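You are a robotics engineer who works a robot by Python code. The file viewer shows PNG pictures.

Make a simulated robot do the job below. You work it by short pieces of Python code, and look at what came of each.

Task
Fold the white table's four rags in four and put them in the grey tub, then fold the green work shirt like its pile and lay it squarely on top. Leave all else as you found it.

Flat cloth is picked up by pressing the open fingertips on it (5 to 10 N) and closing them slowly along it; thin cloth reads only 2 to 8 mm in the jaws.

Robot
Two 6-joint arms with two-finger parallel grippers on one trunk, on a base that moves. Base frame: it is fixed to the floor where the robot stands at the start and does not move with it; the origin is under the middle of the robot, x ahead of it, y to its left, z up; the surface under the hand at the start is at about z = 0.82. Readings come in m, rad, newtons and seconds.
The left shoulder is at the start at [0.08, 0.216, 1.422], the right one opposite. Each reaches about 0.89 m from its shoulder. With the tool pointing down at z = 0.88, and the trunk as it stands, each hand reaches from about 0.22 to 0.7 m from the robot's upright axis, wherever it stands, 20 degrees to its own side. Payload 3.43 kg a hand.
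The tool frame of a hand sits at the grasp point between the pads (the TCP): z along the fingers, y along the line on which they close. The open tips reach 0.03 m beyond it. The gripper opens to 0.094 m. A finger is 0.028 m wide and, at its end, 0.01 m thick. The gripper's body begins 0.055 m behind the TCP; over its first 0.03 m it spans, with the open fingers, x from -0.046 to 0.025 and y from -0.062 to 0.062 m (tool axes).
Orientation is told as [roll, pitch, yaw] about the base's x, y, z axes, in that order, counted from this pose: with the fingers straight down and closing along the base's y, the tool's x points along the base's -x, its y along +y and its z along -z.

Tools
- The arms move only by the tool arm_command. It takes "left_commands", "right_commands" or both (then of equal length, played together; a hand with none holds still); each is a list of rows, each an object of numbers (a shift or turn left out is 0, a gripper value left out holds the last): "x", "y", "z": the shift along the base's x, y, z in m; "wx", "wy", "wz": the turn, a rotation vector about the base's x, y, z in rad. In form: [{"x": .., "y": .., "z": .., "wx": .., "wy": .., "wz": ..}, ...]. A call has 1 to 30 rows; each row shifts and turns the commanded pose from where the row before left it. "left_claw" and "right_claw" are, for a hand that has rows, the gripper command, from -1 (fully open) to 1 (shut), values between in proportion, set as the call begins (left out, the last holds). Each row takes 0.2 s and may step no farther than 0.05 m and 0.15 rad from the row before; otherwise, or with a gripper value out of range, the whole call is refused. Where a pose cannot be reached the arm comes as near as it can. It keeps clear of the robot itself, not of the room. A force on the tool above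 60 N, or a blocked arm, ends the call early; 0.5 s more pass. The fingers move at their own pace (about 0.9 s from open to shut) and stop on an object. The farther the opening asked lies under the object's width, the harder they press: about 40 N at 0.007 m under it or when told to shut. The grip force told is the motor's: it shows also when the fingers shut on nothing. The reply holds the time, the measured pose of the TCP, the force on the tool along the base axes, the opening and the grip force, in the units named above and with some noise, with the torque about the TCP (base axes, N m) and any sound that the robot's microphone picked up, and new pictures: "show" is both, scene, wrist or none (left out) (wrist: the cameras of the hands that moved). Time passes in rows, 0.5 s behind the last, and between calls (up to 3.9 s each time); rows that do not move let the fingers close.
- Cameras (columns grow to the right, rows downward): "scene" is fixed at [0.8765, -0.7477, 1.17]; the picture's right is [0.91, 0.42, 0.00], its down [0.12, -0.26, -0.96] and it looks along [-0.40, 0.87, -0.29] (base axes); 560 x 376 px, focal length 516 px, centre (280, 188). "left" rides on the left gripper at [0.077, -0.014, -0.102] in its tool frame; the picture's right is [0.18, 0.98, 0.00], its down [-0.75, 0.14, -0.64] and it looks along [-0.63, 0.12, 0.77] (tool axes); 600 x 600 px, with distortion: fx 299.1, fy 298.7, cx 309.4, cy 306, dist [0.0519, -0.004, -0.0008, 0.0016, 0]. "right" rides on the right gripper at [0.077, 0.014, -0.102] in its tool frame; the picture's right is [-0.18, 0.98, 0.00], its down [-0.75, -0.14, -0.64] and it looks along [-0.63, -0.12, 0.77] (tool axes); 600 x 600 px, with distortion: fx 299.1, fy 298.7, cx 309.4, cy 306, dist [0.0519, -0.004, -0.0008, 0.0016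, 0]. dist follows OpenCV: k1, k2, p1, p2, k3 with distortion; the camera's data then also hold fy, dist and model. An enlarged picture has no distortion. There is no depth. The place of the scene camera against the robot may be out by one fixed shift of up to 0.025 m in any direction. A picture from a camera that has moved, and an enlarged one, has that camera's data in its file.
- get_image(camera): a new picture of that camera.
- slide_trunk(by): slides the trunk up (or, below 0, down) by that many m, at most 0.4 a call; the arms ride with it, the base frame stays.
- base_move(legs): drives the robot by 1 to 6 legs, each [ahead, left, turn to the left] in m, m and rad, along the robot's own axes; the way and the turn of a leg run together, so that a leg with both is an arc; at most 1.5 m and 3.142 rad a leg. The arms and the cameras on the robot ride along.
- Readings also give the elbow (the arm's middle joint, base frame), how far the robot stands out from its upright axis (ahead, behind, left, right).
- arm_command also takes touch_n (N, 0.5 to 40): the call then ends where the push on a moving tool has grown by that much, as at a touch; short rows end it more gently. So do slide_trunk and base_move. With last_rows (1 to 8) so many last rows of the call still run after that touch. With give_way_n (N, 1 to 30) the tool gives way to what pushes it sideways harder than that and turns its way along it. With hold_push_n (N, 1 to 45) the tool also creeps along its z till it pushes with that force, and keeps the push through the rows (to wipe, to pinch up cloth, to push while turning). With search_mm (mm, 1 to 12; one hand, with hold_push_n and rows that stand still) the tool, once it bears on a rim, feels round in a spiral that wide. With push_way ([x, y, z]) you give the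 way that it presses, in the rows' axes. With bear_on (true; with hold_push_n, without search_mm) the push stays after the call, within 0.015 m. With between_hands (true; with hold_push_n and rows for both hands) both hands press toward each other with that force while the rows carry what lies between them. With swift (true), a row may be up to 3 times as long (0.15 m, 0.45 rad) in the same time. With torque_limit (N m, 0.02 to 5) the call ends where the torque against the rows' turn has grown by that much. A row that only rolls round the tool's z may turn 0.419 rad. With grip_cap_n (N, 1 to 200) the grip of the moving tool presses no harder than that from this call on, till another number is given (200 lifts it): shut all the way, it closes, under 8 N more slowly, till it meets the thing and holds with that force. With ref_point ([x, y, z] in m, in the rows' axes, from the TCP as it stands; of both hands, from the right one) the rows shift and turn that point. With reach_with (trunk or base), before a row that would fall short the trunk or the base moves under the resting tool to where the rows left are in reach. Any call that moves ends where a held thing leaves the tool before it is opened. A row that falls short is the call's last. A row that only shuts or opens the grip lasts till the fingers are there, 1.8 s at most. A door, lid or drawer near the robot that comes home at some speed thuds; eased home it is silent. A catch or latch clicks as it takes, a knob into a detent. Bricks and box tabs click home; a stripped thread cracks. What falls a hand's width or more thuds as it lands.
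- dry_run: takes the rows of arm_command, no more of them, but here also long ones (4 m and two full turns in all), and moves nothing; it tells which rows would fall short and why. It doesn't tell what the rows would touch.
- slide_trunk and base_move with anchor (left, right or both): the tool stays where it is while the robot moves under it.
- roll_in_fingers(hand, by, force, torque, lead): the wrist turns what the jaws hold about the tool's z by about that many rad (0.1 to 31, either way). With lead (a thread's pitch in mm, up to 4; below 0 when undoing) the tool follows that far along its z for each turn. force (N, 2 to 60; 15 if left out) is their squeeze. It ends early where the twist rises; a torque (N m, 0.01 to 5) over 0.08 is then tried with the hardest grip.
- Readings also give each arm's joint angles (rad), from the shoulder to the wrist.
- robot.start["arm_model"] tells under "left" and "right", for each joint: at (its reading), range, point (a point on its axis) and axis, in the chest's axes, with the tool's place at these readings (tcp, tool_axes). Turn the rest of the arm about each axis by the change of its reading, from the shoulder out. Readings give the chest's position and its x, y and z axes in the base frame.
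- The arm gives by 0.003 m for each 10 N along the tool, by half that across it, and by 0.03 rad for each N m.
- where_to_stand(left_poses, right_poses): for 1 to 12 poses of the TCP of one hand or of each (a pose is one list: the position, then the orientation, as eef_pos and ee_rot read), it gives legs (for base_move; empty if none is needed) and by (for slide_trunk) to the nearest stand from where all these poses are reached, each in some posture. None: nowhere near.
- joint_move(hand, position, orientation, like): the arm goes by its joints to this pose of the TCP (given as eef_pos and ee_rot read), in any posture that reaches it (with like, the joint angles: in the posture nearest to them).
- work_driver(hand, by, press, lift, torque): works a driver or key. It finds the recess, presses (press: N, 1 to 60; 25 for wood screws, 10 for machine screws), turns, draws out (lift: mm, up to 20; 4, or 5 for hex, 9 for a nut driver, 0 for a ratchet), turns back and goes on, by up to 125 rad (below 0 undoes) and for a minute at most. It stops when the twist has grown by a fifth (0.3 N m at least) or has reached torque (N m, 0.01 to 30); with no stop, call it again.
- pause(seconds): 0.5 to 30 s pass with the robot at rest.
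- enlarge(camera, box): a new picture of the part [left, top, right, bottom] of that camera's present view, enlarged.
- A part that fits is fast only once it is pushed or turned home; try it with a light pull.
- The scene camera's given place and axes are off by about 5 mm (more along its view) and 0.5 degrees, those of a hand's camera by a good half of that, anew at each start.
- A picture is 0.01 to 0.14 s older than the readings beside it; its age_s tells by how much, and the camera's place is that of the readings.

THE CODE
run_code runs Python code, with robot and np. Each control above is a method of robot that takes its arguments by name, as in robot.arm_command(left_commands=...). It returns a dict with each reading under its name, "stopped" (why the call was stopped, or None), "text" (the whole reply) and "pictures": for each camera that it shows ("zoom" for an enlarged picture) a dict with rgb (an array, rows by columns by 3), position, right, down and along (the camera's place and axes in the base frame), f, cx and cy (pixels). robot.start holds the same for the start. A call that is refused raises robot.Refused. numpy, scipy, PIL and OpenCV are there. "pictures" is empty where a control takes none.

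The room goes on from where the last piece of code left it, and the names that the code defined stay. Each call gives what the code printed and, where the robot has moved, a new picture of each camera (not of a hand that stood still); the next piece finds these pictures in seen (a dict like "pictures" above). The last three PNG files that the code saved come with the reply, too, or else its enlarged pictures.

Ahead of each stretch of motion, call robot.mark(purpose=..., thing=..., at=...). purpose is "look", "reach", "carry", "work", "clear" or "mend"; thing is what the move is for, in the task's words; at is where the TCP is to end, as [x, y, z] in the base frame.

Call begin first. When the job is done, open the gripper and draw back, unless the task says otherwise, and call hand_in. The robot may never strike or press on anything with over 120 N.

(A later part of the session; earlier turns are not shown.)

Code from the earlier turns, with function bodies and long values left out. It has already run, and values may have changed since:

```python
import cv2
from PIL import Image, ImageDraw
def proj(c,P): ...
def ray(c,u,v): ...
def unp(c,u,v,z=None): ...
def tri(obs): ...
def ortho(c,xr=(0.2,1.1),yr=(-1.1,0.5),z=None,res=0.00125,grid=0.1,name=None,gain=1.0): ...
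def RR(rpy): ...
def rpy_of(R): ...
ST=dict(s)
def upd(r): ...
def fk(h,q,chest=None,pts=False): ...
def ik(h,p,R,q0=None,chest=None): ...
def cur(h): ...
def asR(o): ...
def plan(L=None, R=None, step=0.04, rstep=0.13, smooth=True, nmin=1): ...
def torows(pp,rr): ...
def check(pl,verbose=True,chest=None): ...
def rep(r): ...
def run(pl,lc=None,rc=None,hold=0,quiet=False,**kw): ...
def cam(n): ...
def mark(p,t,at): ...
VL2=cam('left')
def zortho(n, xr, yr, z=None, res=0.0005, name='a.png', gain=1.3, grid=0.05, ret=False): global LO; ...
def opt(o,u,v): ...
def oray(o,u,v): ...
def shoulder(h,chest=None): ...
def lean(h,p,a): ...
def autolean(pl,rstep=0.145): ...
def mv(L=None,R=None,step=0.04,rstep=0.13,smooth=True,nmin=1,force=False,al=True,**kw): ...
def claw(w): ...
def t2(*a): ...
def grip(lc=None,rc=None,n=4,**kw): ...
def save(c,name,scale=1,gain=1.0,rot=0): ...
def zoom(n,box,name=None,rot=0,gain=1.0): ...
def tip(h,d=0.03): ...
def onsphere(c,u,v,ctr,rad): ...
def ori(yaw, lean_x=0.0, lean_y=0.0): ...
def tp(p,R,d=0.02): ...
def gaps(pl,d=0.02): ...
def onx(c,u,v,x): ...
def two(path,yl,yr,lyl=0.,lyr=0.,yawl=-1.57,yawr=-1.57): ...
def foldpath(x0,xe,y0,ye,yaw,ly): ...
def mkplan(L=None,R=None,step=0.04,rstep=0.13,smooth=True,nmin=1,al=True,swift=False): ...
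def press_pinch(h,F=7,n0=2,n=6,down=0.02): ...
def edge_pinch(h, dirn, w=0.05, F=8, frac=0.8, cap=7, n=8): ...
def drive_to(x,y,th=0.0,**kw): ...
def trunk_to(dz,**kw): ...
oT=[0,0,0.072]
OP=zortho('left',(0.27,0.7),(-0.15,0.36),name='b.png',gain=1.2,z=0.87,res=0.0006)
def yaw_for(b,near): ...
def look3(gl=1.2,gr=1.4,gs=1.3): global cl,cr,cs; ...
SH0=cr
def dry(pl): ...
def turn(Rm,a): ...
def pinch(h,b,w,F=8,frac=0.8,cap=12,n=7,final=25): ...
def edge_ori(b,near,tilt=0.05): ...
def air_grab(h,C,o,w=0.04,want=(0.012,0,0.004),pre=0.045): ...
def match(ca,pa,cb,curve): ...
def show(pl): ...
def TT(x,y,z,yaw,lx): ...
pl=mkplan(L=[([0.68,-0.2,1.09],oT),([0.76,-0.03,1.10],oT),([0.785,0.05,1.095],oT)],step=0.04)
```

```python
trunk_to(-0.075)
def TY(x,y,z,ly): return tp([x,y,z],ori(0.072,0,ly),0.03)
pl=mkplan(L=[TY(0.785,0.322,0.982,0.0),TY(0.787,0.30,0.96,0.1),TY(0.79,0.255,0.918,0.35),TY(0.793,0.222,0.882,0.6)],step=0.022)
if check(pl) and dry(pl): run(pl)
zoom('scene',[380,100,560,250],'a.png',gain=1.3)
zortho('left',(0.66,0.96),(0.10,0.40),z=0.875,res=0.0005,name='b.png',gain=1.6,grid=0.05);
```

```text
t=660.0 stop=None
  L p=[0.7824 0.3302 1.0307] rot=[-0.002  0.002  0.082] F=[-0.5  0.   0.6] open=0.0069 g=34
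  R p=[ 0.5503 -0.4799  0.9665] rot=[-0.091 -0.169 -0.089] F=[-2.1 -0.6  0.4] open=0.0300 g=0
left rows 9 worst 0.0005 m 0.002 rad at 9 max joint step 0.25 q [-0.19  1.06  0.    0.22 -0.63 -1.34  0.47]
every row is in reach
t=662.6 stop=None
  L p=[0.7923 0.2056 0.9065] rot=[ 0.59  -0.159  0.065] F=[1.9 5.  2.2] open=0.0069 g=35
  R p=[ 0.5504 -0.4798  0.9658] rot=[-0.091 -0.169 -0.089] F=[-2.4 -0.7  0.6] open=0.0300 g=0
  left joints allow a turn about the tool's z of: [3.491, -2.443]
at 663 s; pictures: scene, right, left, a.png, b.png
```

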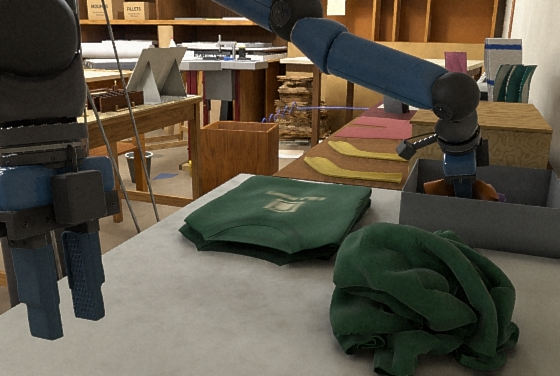

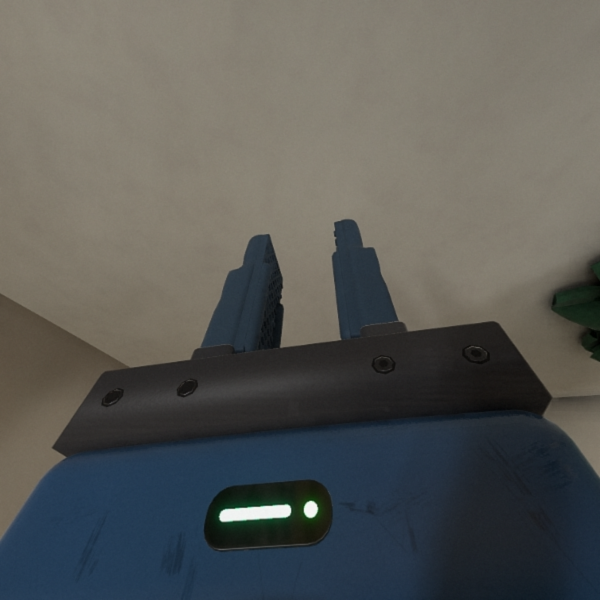

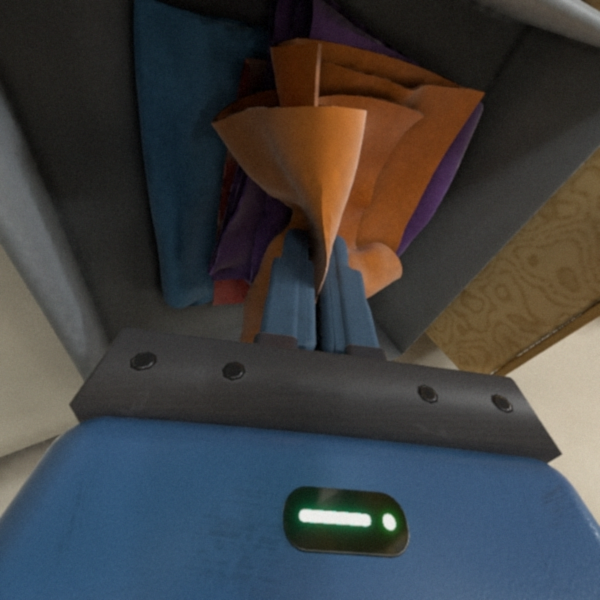

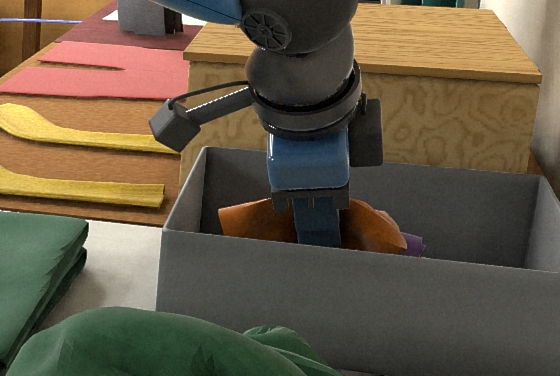

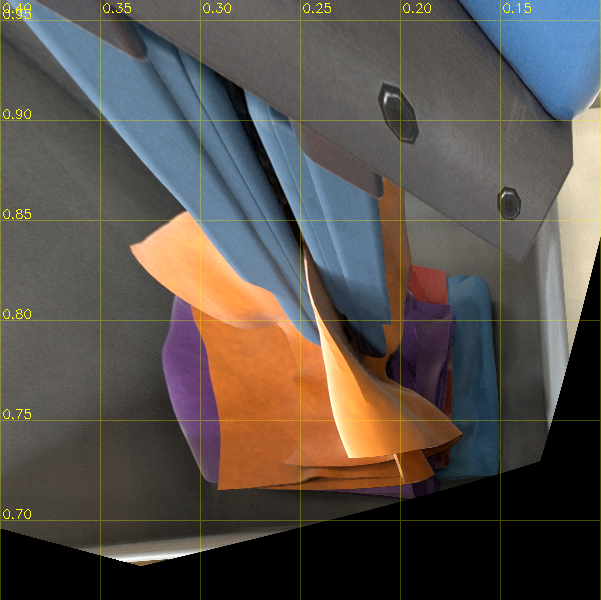

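```python
mark('clear','orange rag',[0.76,0.24,1.005])
grip(lc=claw(0.026),n=2)
pl=mkplan(L=[TY(0.795,0.183,0.892,0.58),TY(0.793,0.167,0.922,0.5),TY(0.78,0.19,0.96,0.25),([0.76,0.24,1.01],oT)],step=0.022)
if check(pl) and dry(pl): run(pl)
zoom('scene',[380,100,560,250],'a.png',gain=1.3)
zortho('left',(0.66,0.96),(0.10,0.40),z=0.875,res=0.0005,name='b.png',gain=1.6,grid=0.05);
```

```text
t=663.6 stop=None
  L p=[0.7924 0.2057 0.9063] rot=[ 0.59  -0.159  0.065] F=[2.1 4.3 2. ] open=0.0258 g=0
  R p=[ 0.5503 -0.4801  0.9657] rot=[-0.089 -0.169 -0.089] F=[-2.3 -0.8  0.7] open=0.0300 g=0
  left joints allow a turn about the tool's z of: [3.491, -2.443]
left rows 9 worst 0.0000 m 0.000 rad at 5 max joint step 0.20 q [ 0.05  0.85  0.    1.1   0.   -1.94  0.02]
every row is in reach
t=667.0 stop=None
  L p=[0.7602 0.2407 1.0096] rot=[ 0.003 -0.007  0.073] F=[-1.9  1.5  0.3] open=0.0258 g=0
  R p=[ 0.5503 -0.4801  0.9656] rot=[-0.089 -0.169 -0.089] F=[-2.2 -0.7  0. ] open=0.0300 g=0
  left joints allow a turn about the tool's z of: [2.967, -2.967]
at 667 s; pictures: scene, left, a.png, b.png
```

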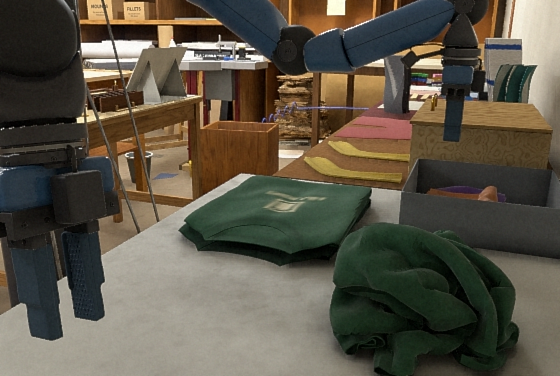

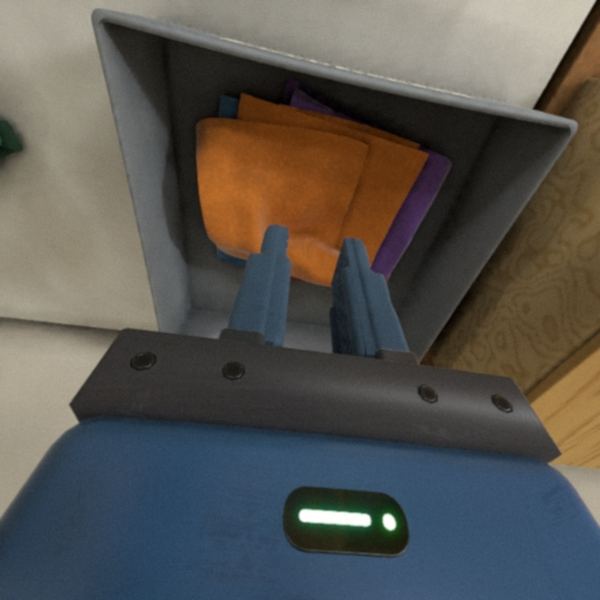

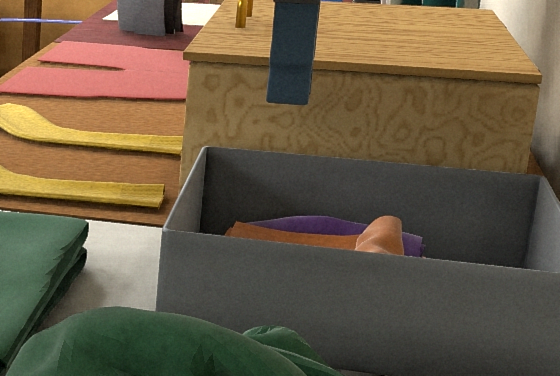

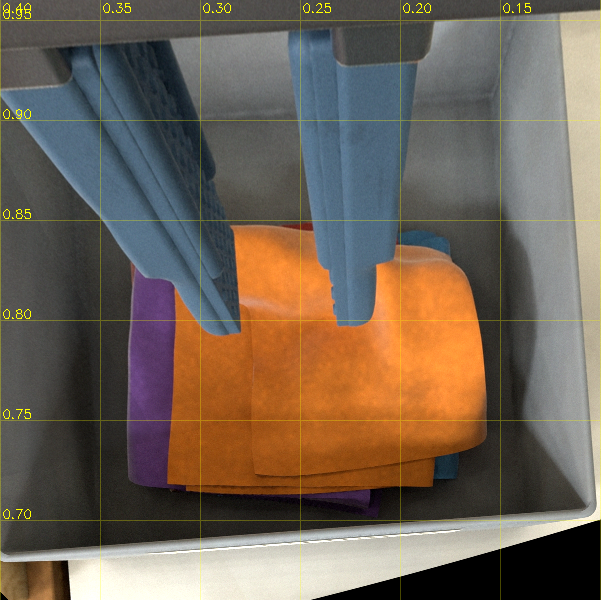

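```python
V1=zoom('left',[170,60,470,300],'a.png',gain=1.4)
mark('mend','orange rag',[0.768,0.225,0.89])
mv(L=[([0.768,0.225,0.945],oT)],step=0.03,lc=claw(0.003))
V2=zoom('left',[150,0,550,330],'b.png',gain=1.5)
```

```text
t=668.1 stop=None
  L p=[0.7689 0.225  0.9457] rot=[0.002 0.007 0.065] F=[-1.6  1.4 -1.4] open=0.0076 g=0
  R p=[ 0.5504 -0.48    0.9656] rot=[-0.091 -0.169 -0.089] F=[-2.1 -0.7 -0.1] open=0.0300 g=0
  left joints allow a turn about the tool's z of: [2.967, -2.967]
at 668 s; pictures: scene, left, a.png, b.png
```

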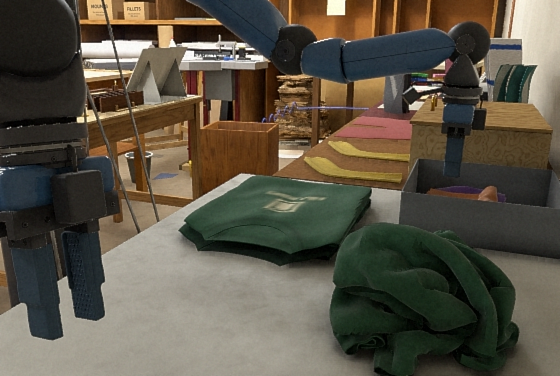

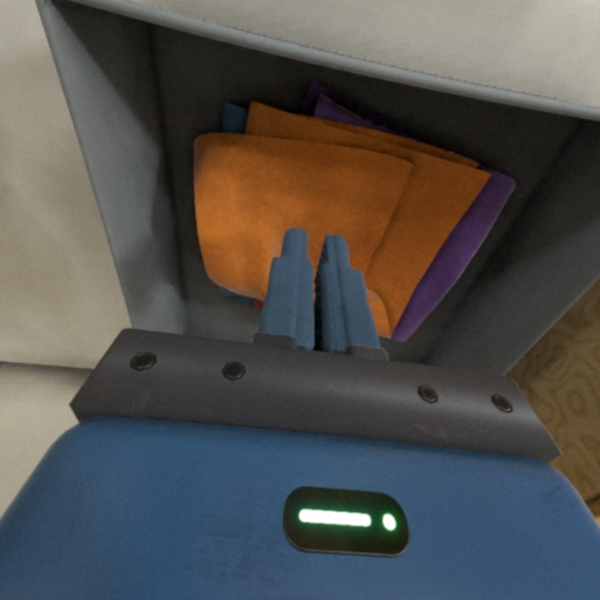

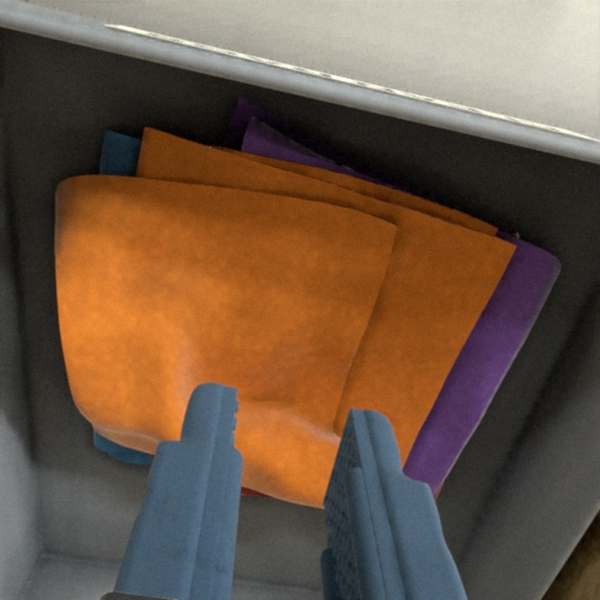

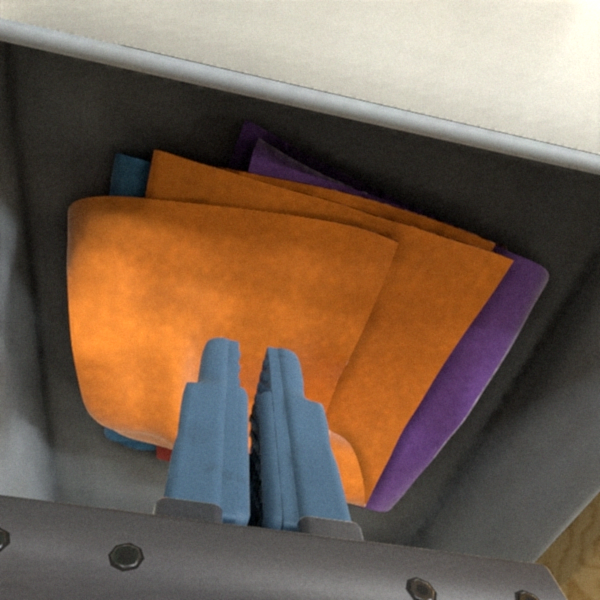

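```python
for n_,a_,b_ in (('top corner',(397,225),(398,242)),('2nd corner',(517,245),(514,260)),('inner fold',(145,127),(154,150)),('outer fold',(58,186),(70,207)),('blue',(106,131),(116,153)),('purple',(561,262),(549,275))):
    p_,e_=tri([(V1,*a_),(V2,*b_)]);print(n_,p_.round(4),round(e_[0],4))
```

```text
top corner [0.7276 0.2787 0.8482] 0.0001
2nd corner [0.7216 0.326  0.8522] 0.0001
inner fold [0.7259 0.1748 0.8129] 0.0
outer fold [0.7474 0.1506 0.8488] 0.0002
blue [0.7386 0.1501 0.7657] 0.0001
purple [0.7246 0.3514 0.8414] 0.0004
at 668 s; pictures: none, as the robot has not moved
```

```python
mv(L=[([0.770,0.228,0.885],oT)],step=0.02,lc=claw(0.003))
zoom('left',[150,0,550,330],'b.png',gain=1.5);
```

```text
t=669.6 stop=None
  L p=[0.7693 0.2287 0.8845] rot=[-0.002  0.002  0.075] F=[0.8 1.  1.5] open=0.0000 g=15
  R p=[ 0.5502 -0.48    0.9657] rot=[-0.089 -0.169 -0.089] F=[-2.3 -0.7  0. ] open=0.0300 g=0
  left joints allow a turn about the tool's z of: [2.967, -2.967]
at 670 s; pictures: scene, left, b.png
```

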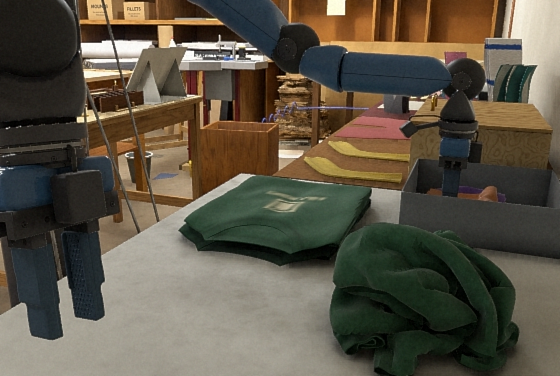

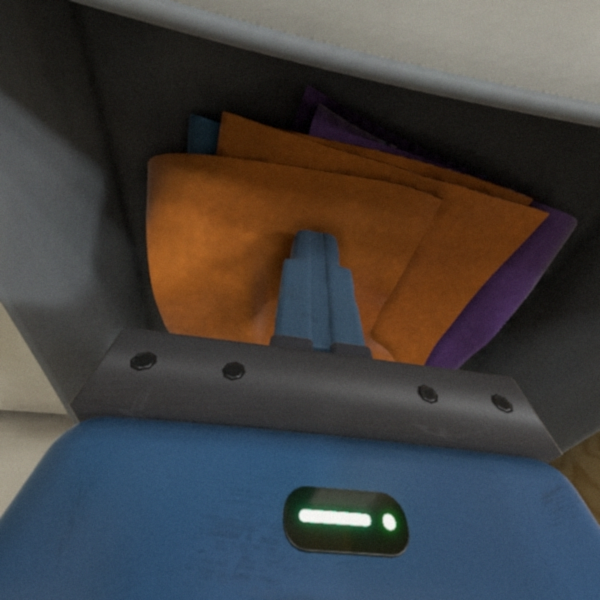

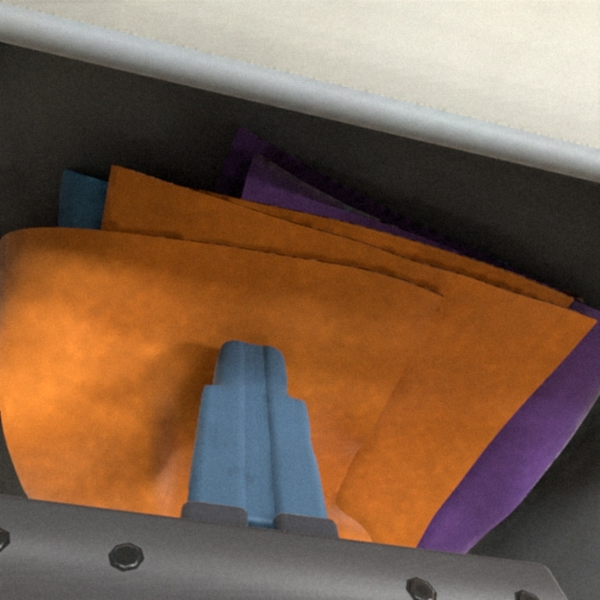

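```python
zortho('left',(0.68,0.86),(0.12,0.38),z=0.858,res=0.0004,name='a.png',gain=1.6,grid=0.02);
mv(L=[([0.768,0.25,0.883],oT)],step=0.008)
zortho('left',(0.68,0.86),(0.12,0.38),z=0.858,res=0.0004,name='b.png',gain=1.6,grid=0.02);
```

```text
t=670.7 stop=None
  L p=[0.7687 0.2497 0.8834] rot=[ 0.    -0.005  0.073] F=[-1.4 -1.3 -0.7] open=0.0041 g=0
  R p=[ 0.5503 -0.48    0.9657] rot=[-0.089 -0.169 -0.089] F=[-2.3 -0.7  0.1] open=0.0300 g=0
  left joints allow a turn about the tool's z of: [2.967, -2.967]
at 671 s; pictures: scene, left, a.png, b.png
```

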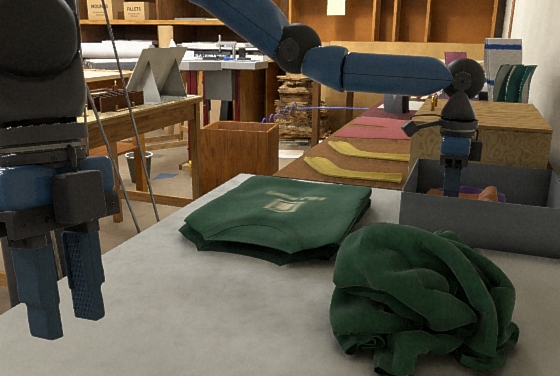

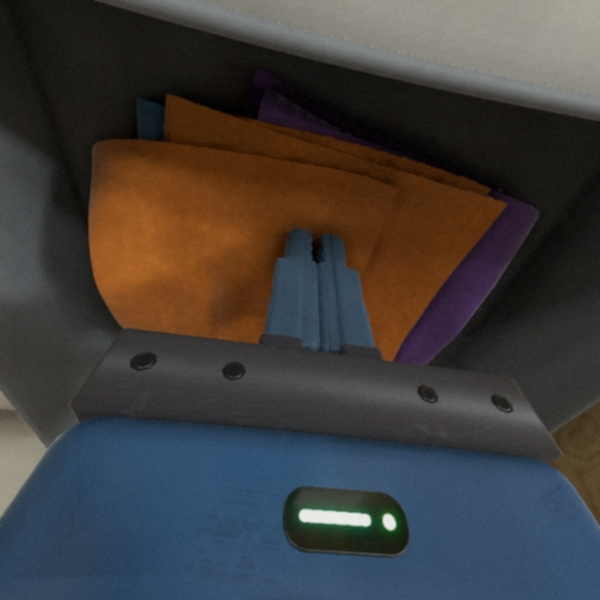

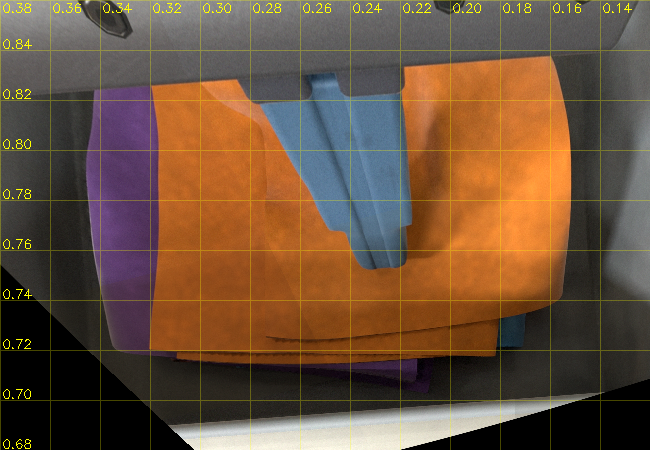

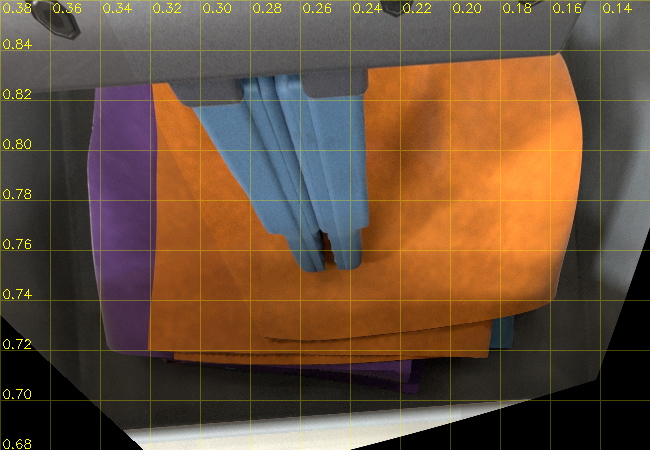

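```python
mv(L=[([0.768,0.258,0.90],oT)],step=0.02)
mv(L=[([0.767,0.283,0.90],oT)],step=0.02,lc=claw(0.05))
mv(L=[([0.767,0.283,0.88],oT)],step=0.012)
r=upd(robot.arm_command(left_commands=[{'x':0.}]*3,hold_push_n=4));rep(r)
zortho('left',(0.68,0.86),(0.12,0.38),z=0.852,res=0.0004,name='b.png',gain=1.6,grid=0.02);
```

```text
t=671.4 stop=None
  L p=[0.7676 0.2578 0.9003] rot=[-0.002  0.     0.072] F=[-1.8  2.3 -0.4] open=0.0041 g=0
  R p=[ 0.5499 -0.4798  0.966 ] rot=[-0.091 -0.169 -0.089] F=[-2.3 -0.9  0.1] open=0.0300 g=0
  left joints allow a turn about the tool's z of: [2.967, -2.967]
t=672.3 stop=None
  L p=[0.7667 0.2834 0.8998] rot=[-0.004  0.002  0.073] F=[-2.2  0.7 -1.5] open=0.0503 g=0
  R p=[ 0.5503 -0.4802  0.9656] rot=[-0.089 -0.169 -0.089] F=[-2.2 -0.7  0. ] open=0.0300 g=0
  left joints allow a turn about the tool's z of: [2.967, -2.967]
t=673.2 stop=None
  L p=[0.7665 0.2831 0.8795] rot=[ 0.    -0.005  0.073] F=[-0.9  1.8 -0.2] open=0.0503 g=0
  R p=[ 0.5502 -0.4799  0.9658] rot=[-0.091 -0.169 -0.089] F=[-2.1 -0.6  0. ] open=0.0300 g=0
  left joints allow a turn about the tool's z of: [2.967, -2.967]
t=674.1 stop=None
  L p=[0.7672 0.2831 0.875 ] rot=[ 0.    -0.005  0.073] F=[-1.5  2.9  2.2] open=0.0503 g=0
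  R p=[ 0.5502 -0.48    0.9657] rot=[-0.091 -0.169 -0.089] F=[-2.  -0.7  0. ] open=0.0300 g=0
  left joints allow a turn about the tool's z of: [2.967, -2.967]
at 674 s; pictures: scene, left, b.png
```

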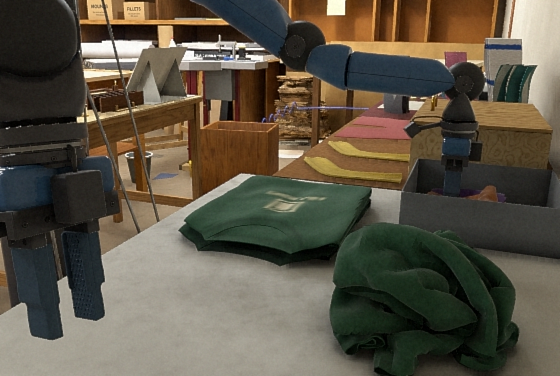

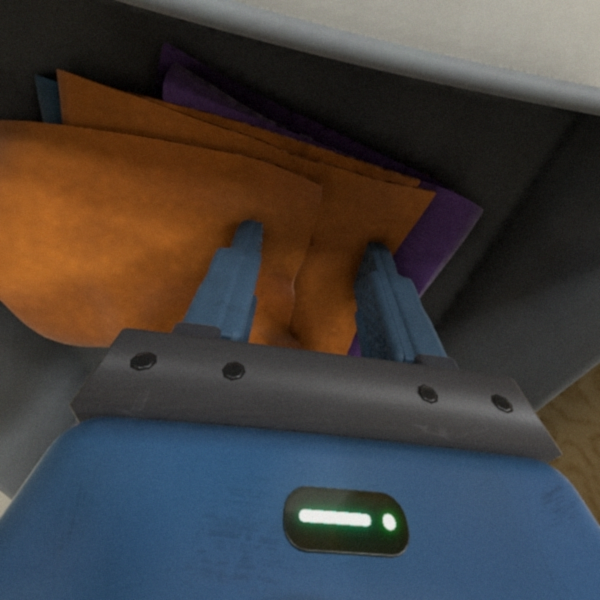

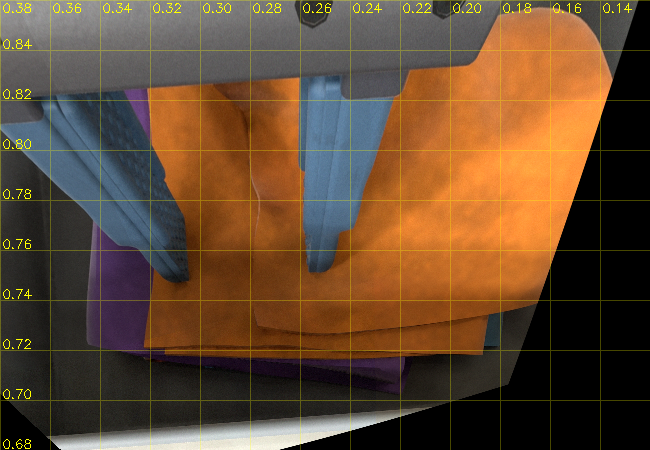

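```python
r=upd(robot.arm_command(left_commands=[{'y':0.005,'z':-0.0005},{'y':0.004,'z':-0.0005}],left_claw=claw(0.032)));rep(r)
zortho('left',(0.68,0.86),(0.12,0.38),z=0.852,res=0.0004,name='b.png',gain=1.6,grid=0.02);
```

```text
t=675.2 stop=None
  L p=[0.7672 0.2914 0.8734] rot=[ 0.007 -0.002  0.073] F=[-2.4  1.2  0.6] open=0.0300 g=1
  R p=[ 0.5503 -0.48    0.9657] rot=[-0.089 -0.169 -0.089] F=[-2.1 -0.7 -0.1] open=0.0300 g=0
  left joints allow a turn about the tool's z of: [2.793, -2.967]
at 675 s; pictures: scene, left, b.png
```

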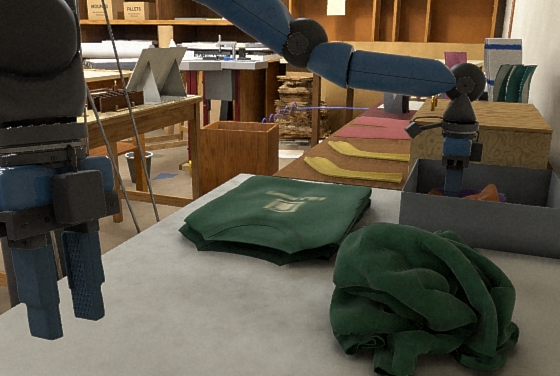

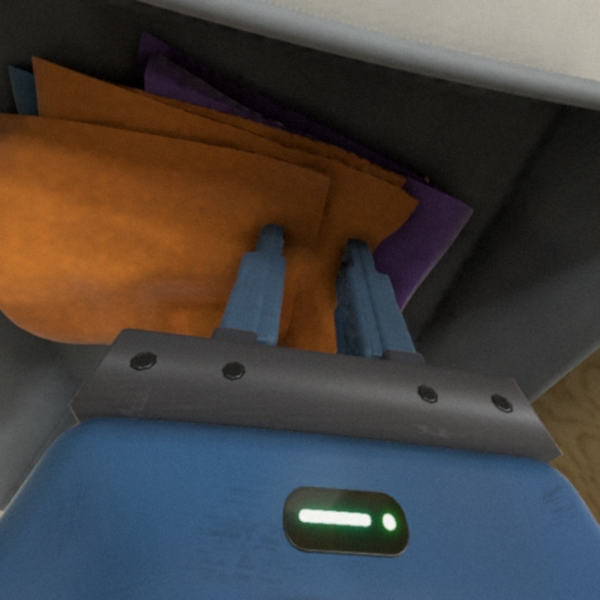

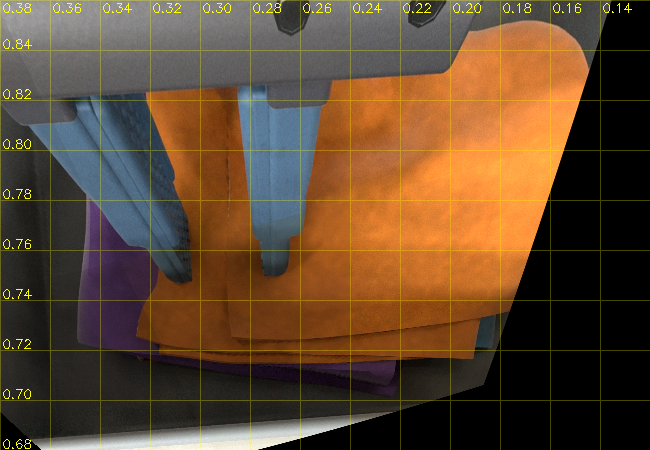

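```python
r=upd(robot.arm_command(left_commands=[{'y':0.005,'z':-0.0005},{'y':0.005,'z':-0.0005}],left_claw=claw(0.013)));rep(r)
zortho('left',(0.68,0.86),(0.12,0.38),z=0.852,res=0.0004,name='a.png',gain=1.6,grid=0.02);
mark('clear','orange rag',[0.76,0.25,1.01])
mv(L=[([0.767,0.303,0.93],oT),([0.76,0.26,1.01],oT)],step=0.025)
zoom('scene',[380,100,560,250],'c.png',gain=1.3)
zortho('left',(0.66,0.96),(0.10,0.40),z=0.858,res=0.0005,name='b.png',gain=1.6,grid=0.05);
```

```text
t=676.0 stop=None
  L p=[0.7667 0.3013 0.8727] rot=[0.007 0.    0.072] F=[-1.9  0.2  0.8] open=0.0120 g=0
  R p=[ 0.5502 -0.4799  0.9658] rot=[-0.091 -0.169 -0.089] F=[-2.1 -0.7 -0.1] open=0.0300 g=0
  left joints allow a turn about the tool's z of: [2.793, -2.967]
t=677.8 stop=None
  L p=[0.7598 0.2598 1.0108] rot=[ 0.    -0.004  0.073] F=[-2.6  1.4 -0.3] open=0.0120 g=0
  R p=[ 0.5502 -0.4803  0.9656] rot=[-0.089 -0.169 -0.089] F=[-2.  -0.6  0.1] open=0.0300 g=0
  left joints allow a turn about the tool's z of: [2.967, -2.967]
at 678 s; pictures: scene, left, a.png, c.png, b.png
```

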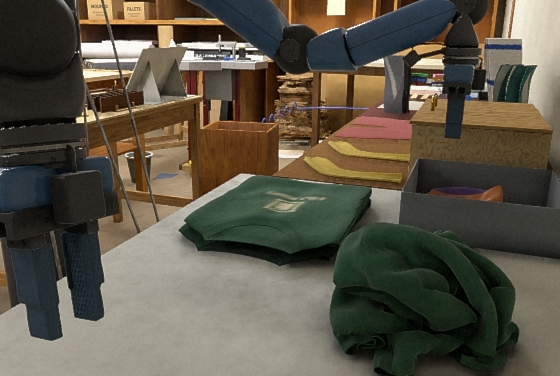

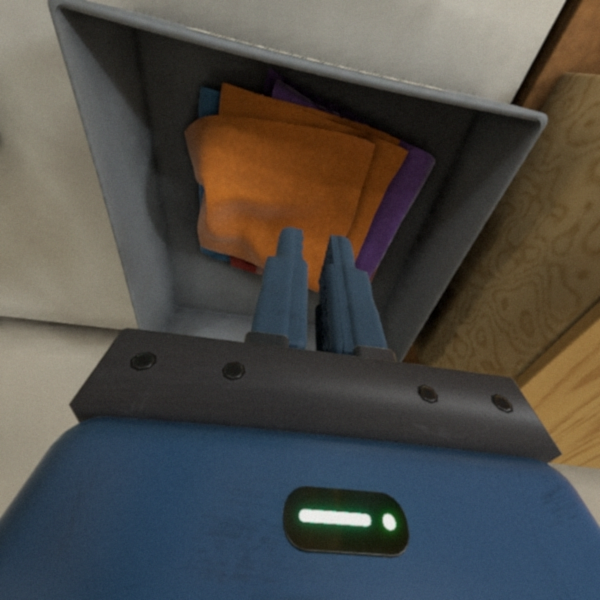

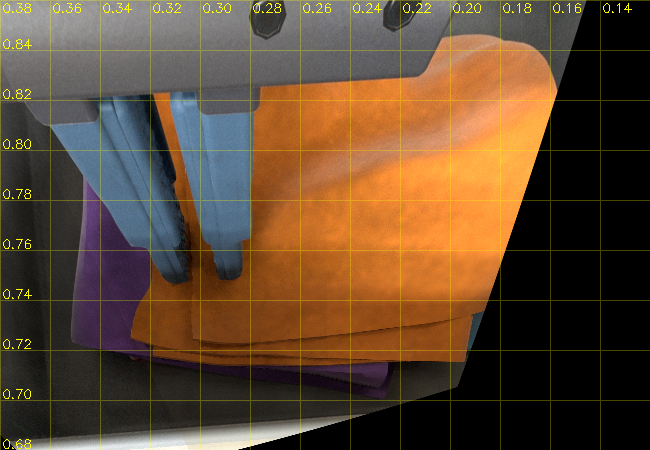

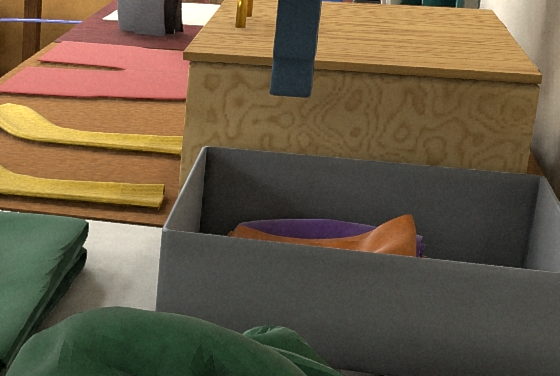

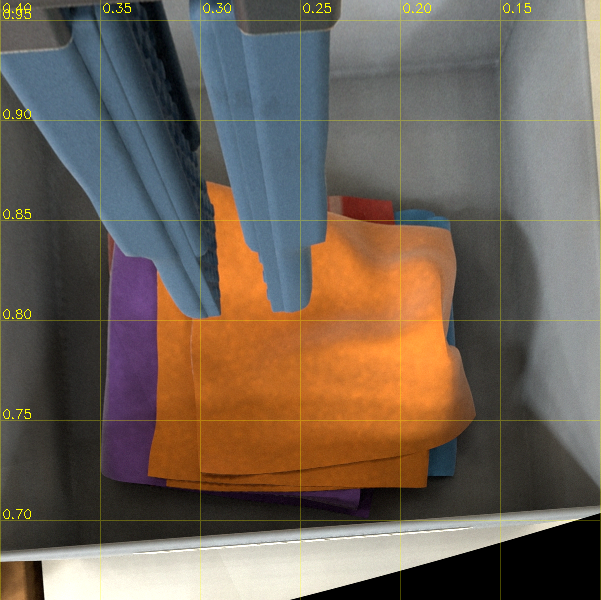

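```python
zoom('scene',[320,205,530,376],'a.png',gain=2.0)
zoom('scene',[170,160,385,285],'b.png',gain=1.8)
print(type(OP),type(SH0),type(VL2))
for n_ in ('OP','SH0','VL2'):
    v=globals()[n_];print(n_,list(v.keys()) if isinstance(v,dict) else v)
```

```text
<class 'dict'> <class 'dict'> <class 'dict'>
OP ['c', 'xr', 'yr', 'z', 'res', 'im']
SH0 ['position', 'right', 'down', 'along', 'f', 'cx', 'cy', 'fy', 'dist', 'model', 'age_s', 'rgb']
VL2 ['position', 'right', 'down', 'along', 'f', 'cx', 'cy', 'fy', 'dist', 'model', 'age_s', 'rgb']
at 678 s; pictures: a.png, b.png
```

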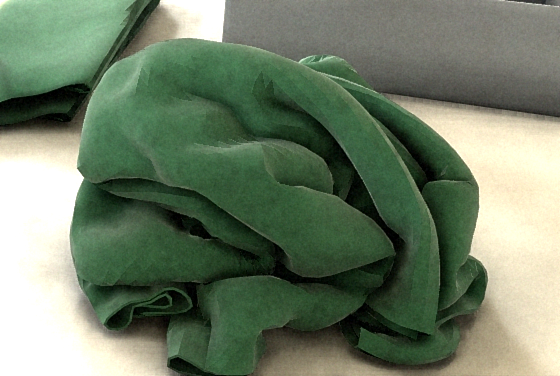

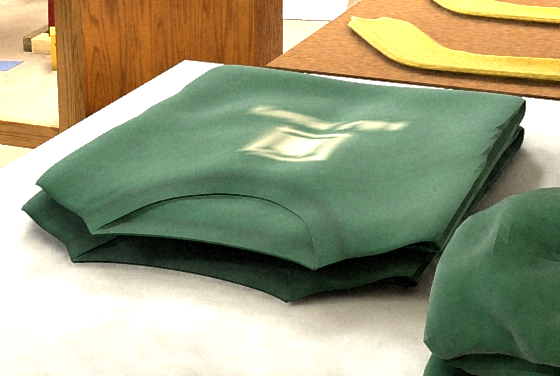

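```python
Image.fromarray(OP['im']).save('a.png');print(OP['xr'],OP['yr'],OP['z'],OP['res'],OP['c']['position'])
Image.fromarray(np.clip(SH0['rgb']*1.6,0,255).astype(np.uint8)).resize((1000,1000),Image.LANCZOS).save('b.png');print(SH0['position'])
Image.fromarray(np.clip(VL2['rgb']*1.6,0,255).astype(np.uint8)).resize((1000,1000),Image.LANCZOS).save('c.png');print(VL2['position'])
```

```text
(0.27, 0.7) (-0.15, 0.36) 0.87 0.0006 [3.0110e-01 8.0000e-04 1.0988e+00]
[ 0.6113 -0.3833  1.4024]
[ 0.5025 -0.1128  1.1143]
at 678 s; pictures: a.png, b.png, c.png
```

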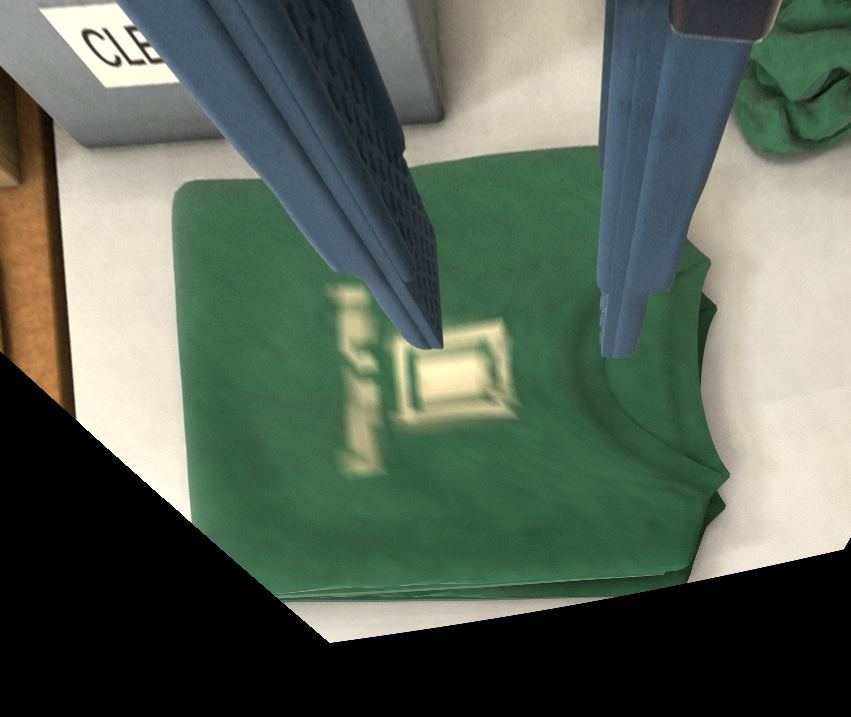

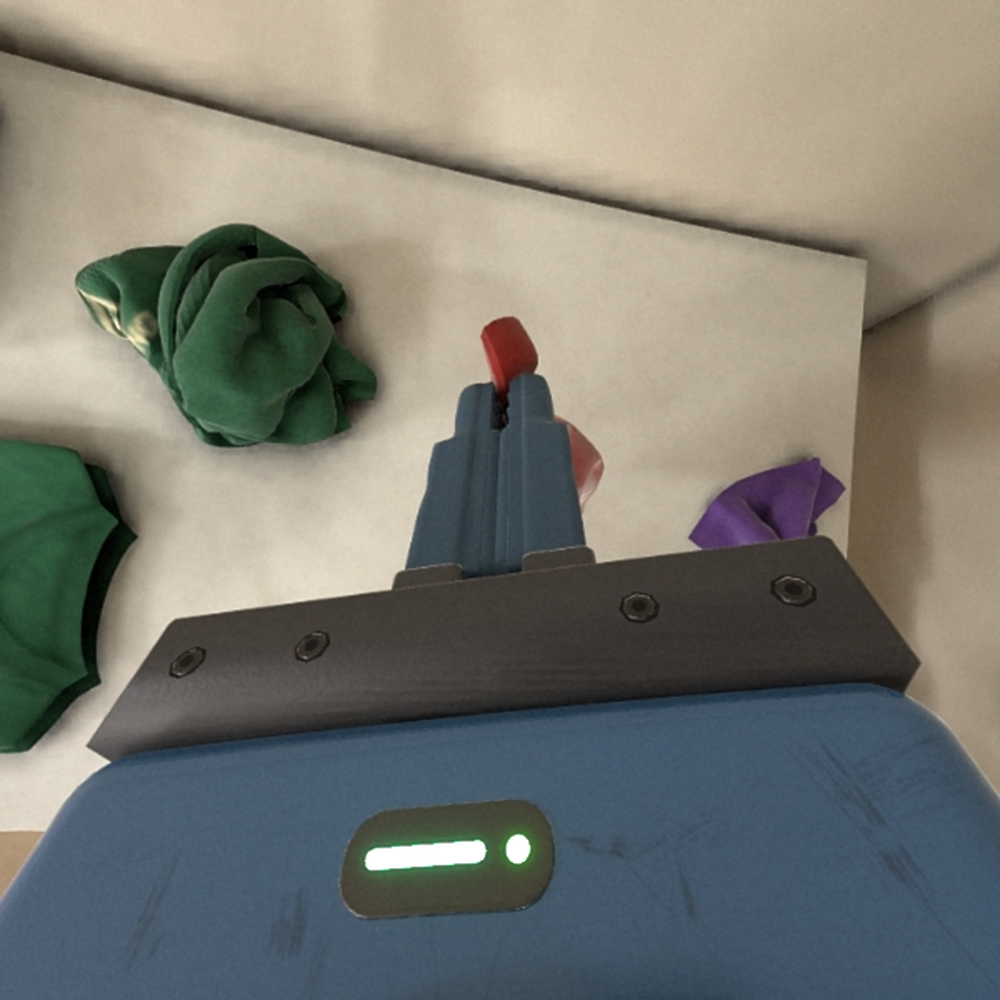

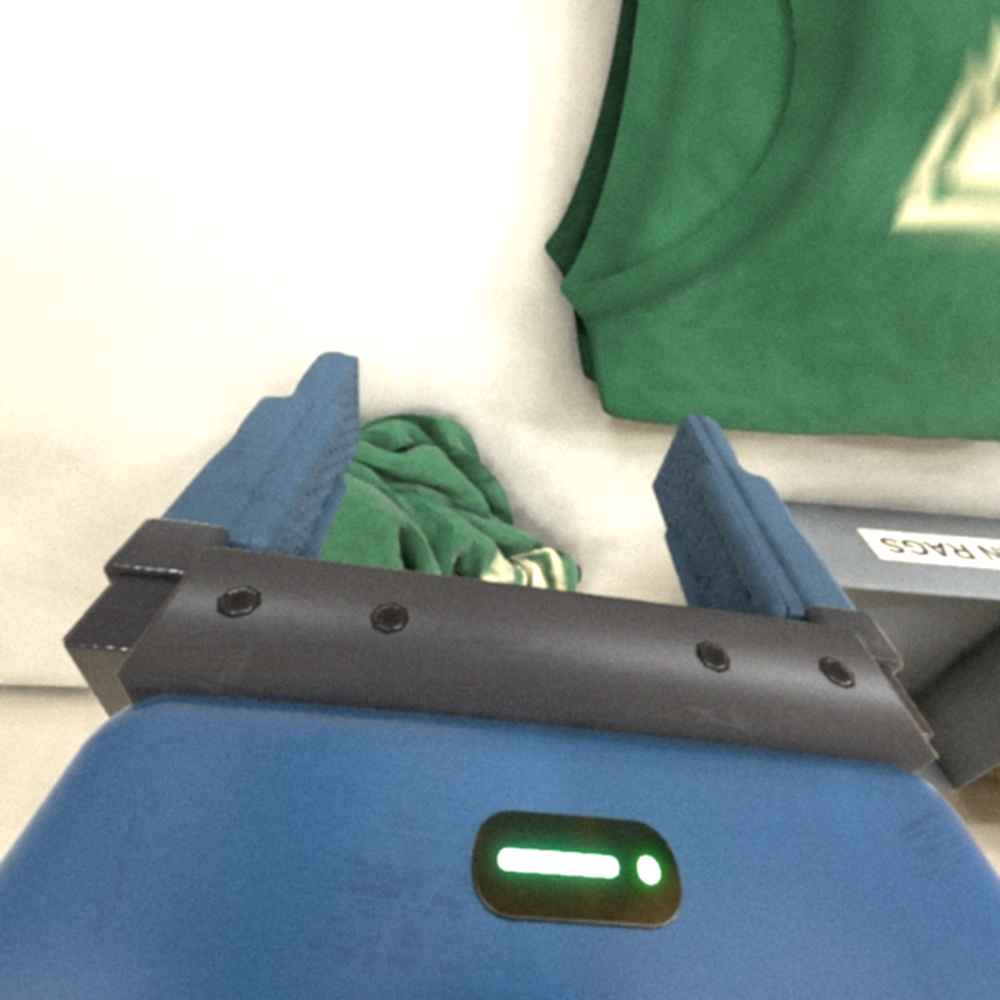

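```python
mark('reach','green work shirt',[0.74,-0.10,1.06])
trunk_to(-0.01)
drive_to(0.078,-0.29)
zortho('left',(0.62,0.98),(-0.32,0.08),z=0.87,res=0.0004,name='a.png',gain=2.0,grid=0.05);H1=cam('left')
```

```text
t=679.1 stop=None
  L p=[0.7599 0.2608 1.076 ] rot=[-0.002 -0.004  0.073] F=[-1.5  2.5  1.1] open=0.0120 g=0
  R p=[ 0.5502 -0.4794  1.0315] rot=[-0.089 -0.169 -0.089] F=[-0.6 -1.2  0.8] open=0.0300 g=0
t=681.1 stop=None
  L p=[ 0.7615 -0.0237  1.0772] rot=[ 0.003 -0.004  0.073] F=[1.1 0.1 0.3] open=0.0120 g=0
  R p=[ 0.552  -0.764   1.0303] rot=[-0.086 -0.169 -0.089] F=[-1.2 -0.2  0.2] open=0.0300 g=0
  base [0.0797, -0.292, -0.0] [0.0774, -0.2938, 1.413]
at 681 s; pictures: scene, right, left, a.png
```

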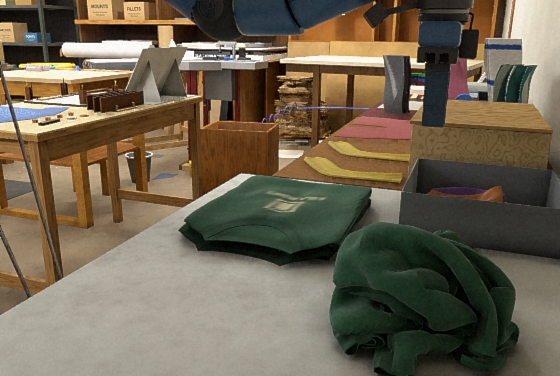

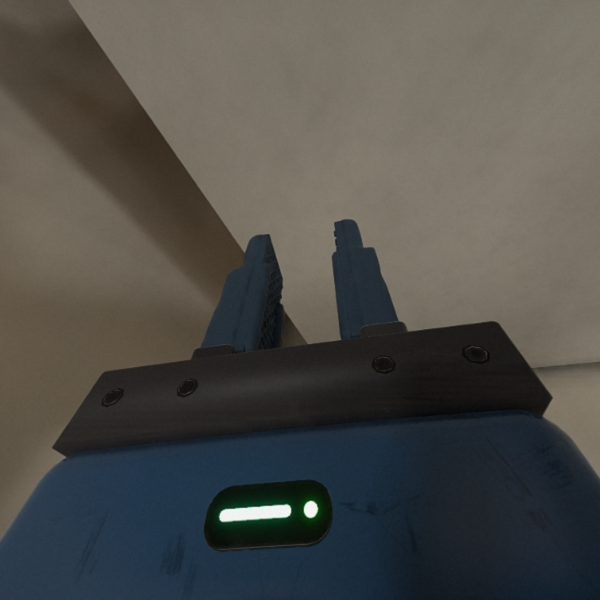

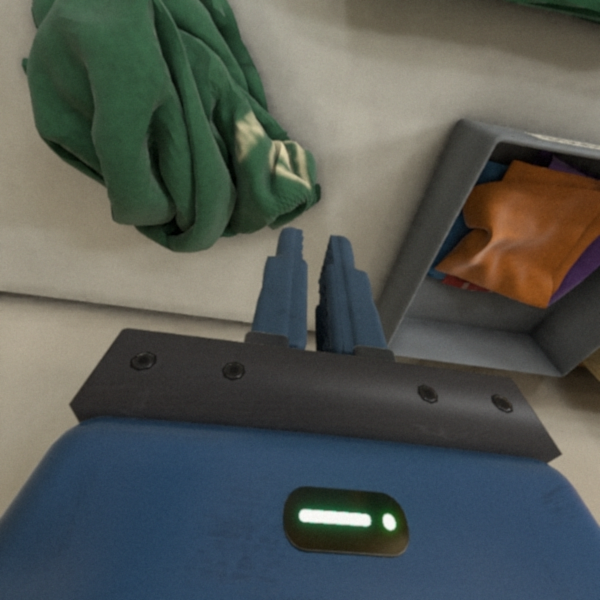

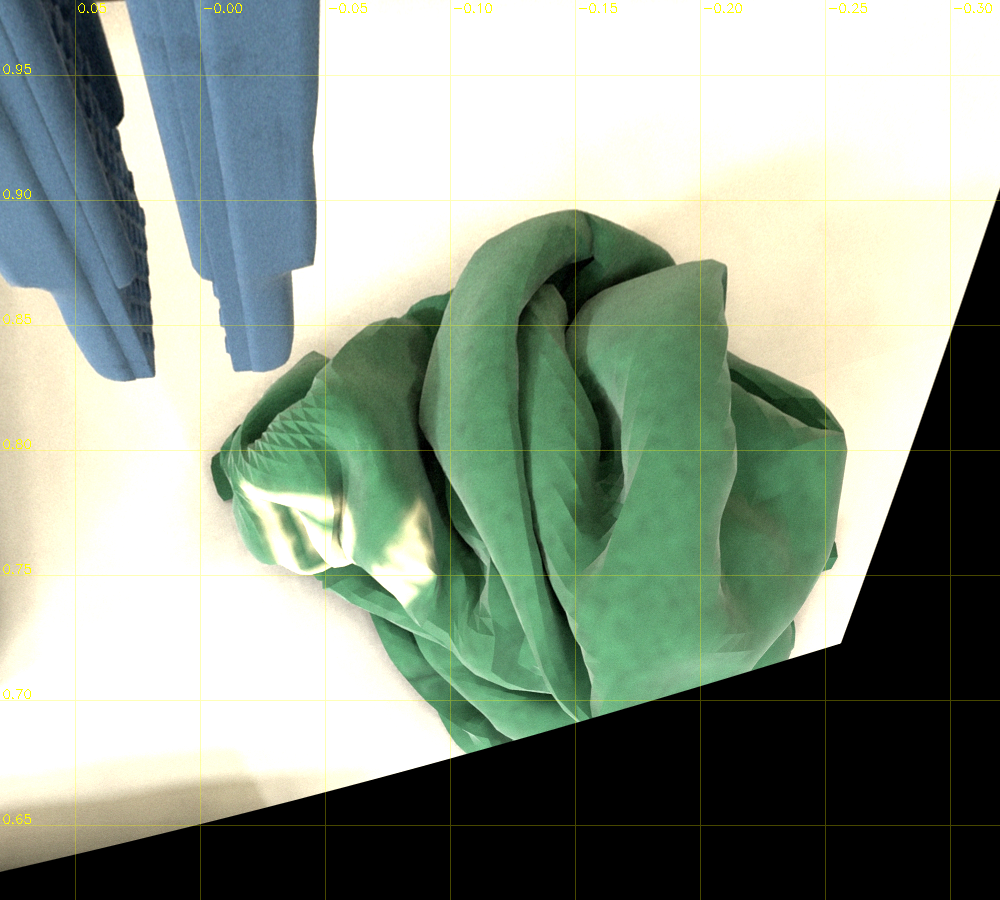

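```python
def mosaic(n,box,scale=5,name='a.png',gain=1.8,gamma=0.8,rot=0,tile=None):
    # sharp enlarged view in the camera's own pixel grid
    c=cam(n);H,Wd=c['rgb'].shape[:2]
    us=np.arange(box[0],box[2],1/scale);vs=np.arange(box[1],box[3],1/scale);U,V=np.meshgrid(us,vs)
    if 'dist' in c and c['dist'] is not None and np.any(np.array(c['dist'])!=0):
        K=np.array([[c['f'],0,c['cx']],[0,c.get('fy',c['f']),c['cy']],[0,0,1.]])
        xy=cv2.undistortPoints(np.stack([U,V],-1).reshape(-1,1,2).astype(np.float64),K,np.array(c['dist'],float)).reshape(U.shape+(2,))
    else: xy=np.stack([(U-c['cx'])/c['f'],(V-c['cy'])/c['f']],-1)
    D=xy[...,0:1]*np.array(c['right'])+xy[...,1:2]*np.array(c['down'])+np.array(c['along'])
    raw=cv2.remap(c['rgb'],U.astype(np.float32),V.astype(np.float32),cv2.INTER_CUBIC).astype(float);out=raw.copy()
    tw=(tile or (Wd/scale*0.85));th=tw*H/Wd
    nx=int(np.ceil((box[2]-box[0])/tw));ny=int(np.ceil((box[3]-box[1])/th))
    xs=np.linspace(box[0],box[2],nx+1);ys=np.linspace(box[1],box[3],ny+1)
    for i in range(nx):
        for j in range(ny):
            try: z=zoom(n,[max(0,xs[i]-4),max(0,ys[j]-4),min(Wd,xs[i+1]+5),min(H,ys[j+1]+5)])
            except Exception as e: continue
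            d=D@np.array(z['along']);u=z['cx']+z['f']*(D@np.array(z['right']))/d;v=z['cy']+z['f']*(D@np.array(z['down']))/d
            im=cv2.remap(z['rgb'],u.astype(np.float32),v.astype(np.float32),cv2.INTER_LINEAR).astype(float)
            m=(U>=xs[i])&(U<=xs[i+1])&(V>=ys[j])&(V<=ys[j+1])&(u>0)&(v>0)&(u<z['rgb'].shape[1]-1)&(v<z['rgb'].shape[0]-1)
            if m.sum()>10: out[m]=im[m]*(raw[m].mean(0)/np.maximum(im[m].mean(0),1))
    out=np.clip(255*(np.clip(out,0,255)*gain/255)**gamma,0,255).astype(np.uint8)
    Image.fromarray(out).rotate(rot,expand=True).save(name)
    return dict(c=c,box=box,scale=scale,shape=out.shape,rot=rot)
def mp(M,u,v):
    if M['rot']==180: u,v=M['shape'][1]-1-u,M['shape'][0]-1-v
    return (M['c'],M['box'][0]+u/M['scale'],M['box'][1]+v/M['scale'])
MS=mosaic('scene',[322,215,527,376],scale=5.5,name='a.png',gain=1.9,gamma=0.75)
ML=mosaic('left',[10,0,330,265],scale=3.5,name='b.png',gain=1.6,gamma=0.8,rot=180)
zoom('left',[420,130,600,320],'c.png',gain=1.4,rot=180);
```

```text
at 681 s; pictures: a.png, b.png, c.png
```

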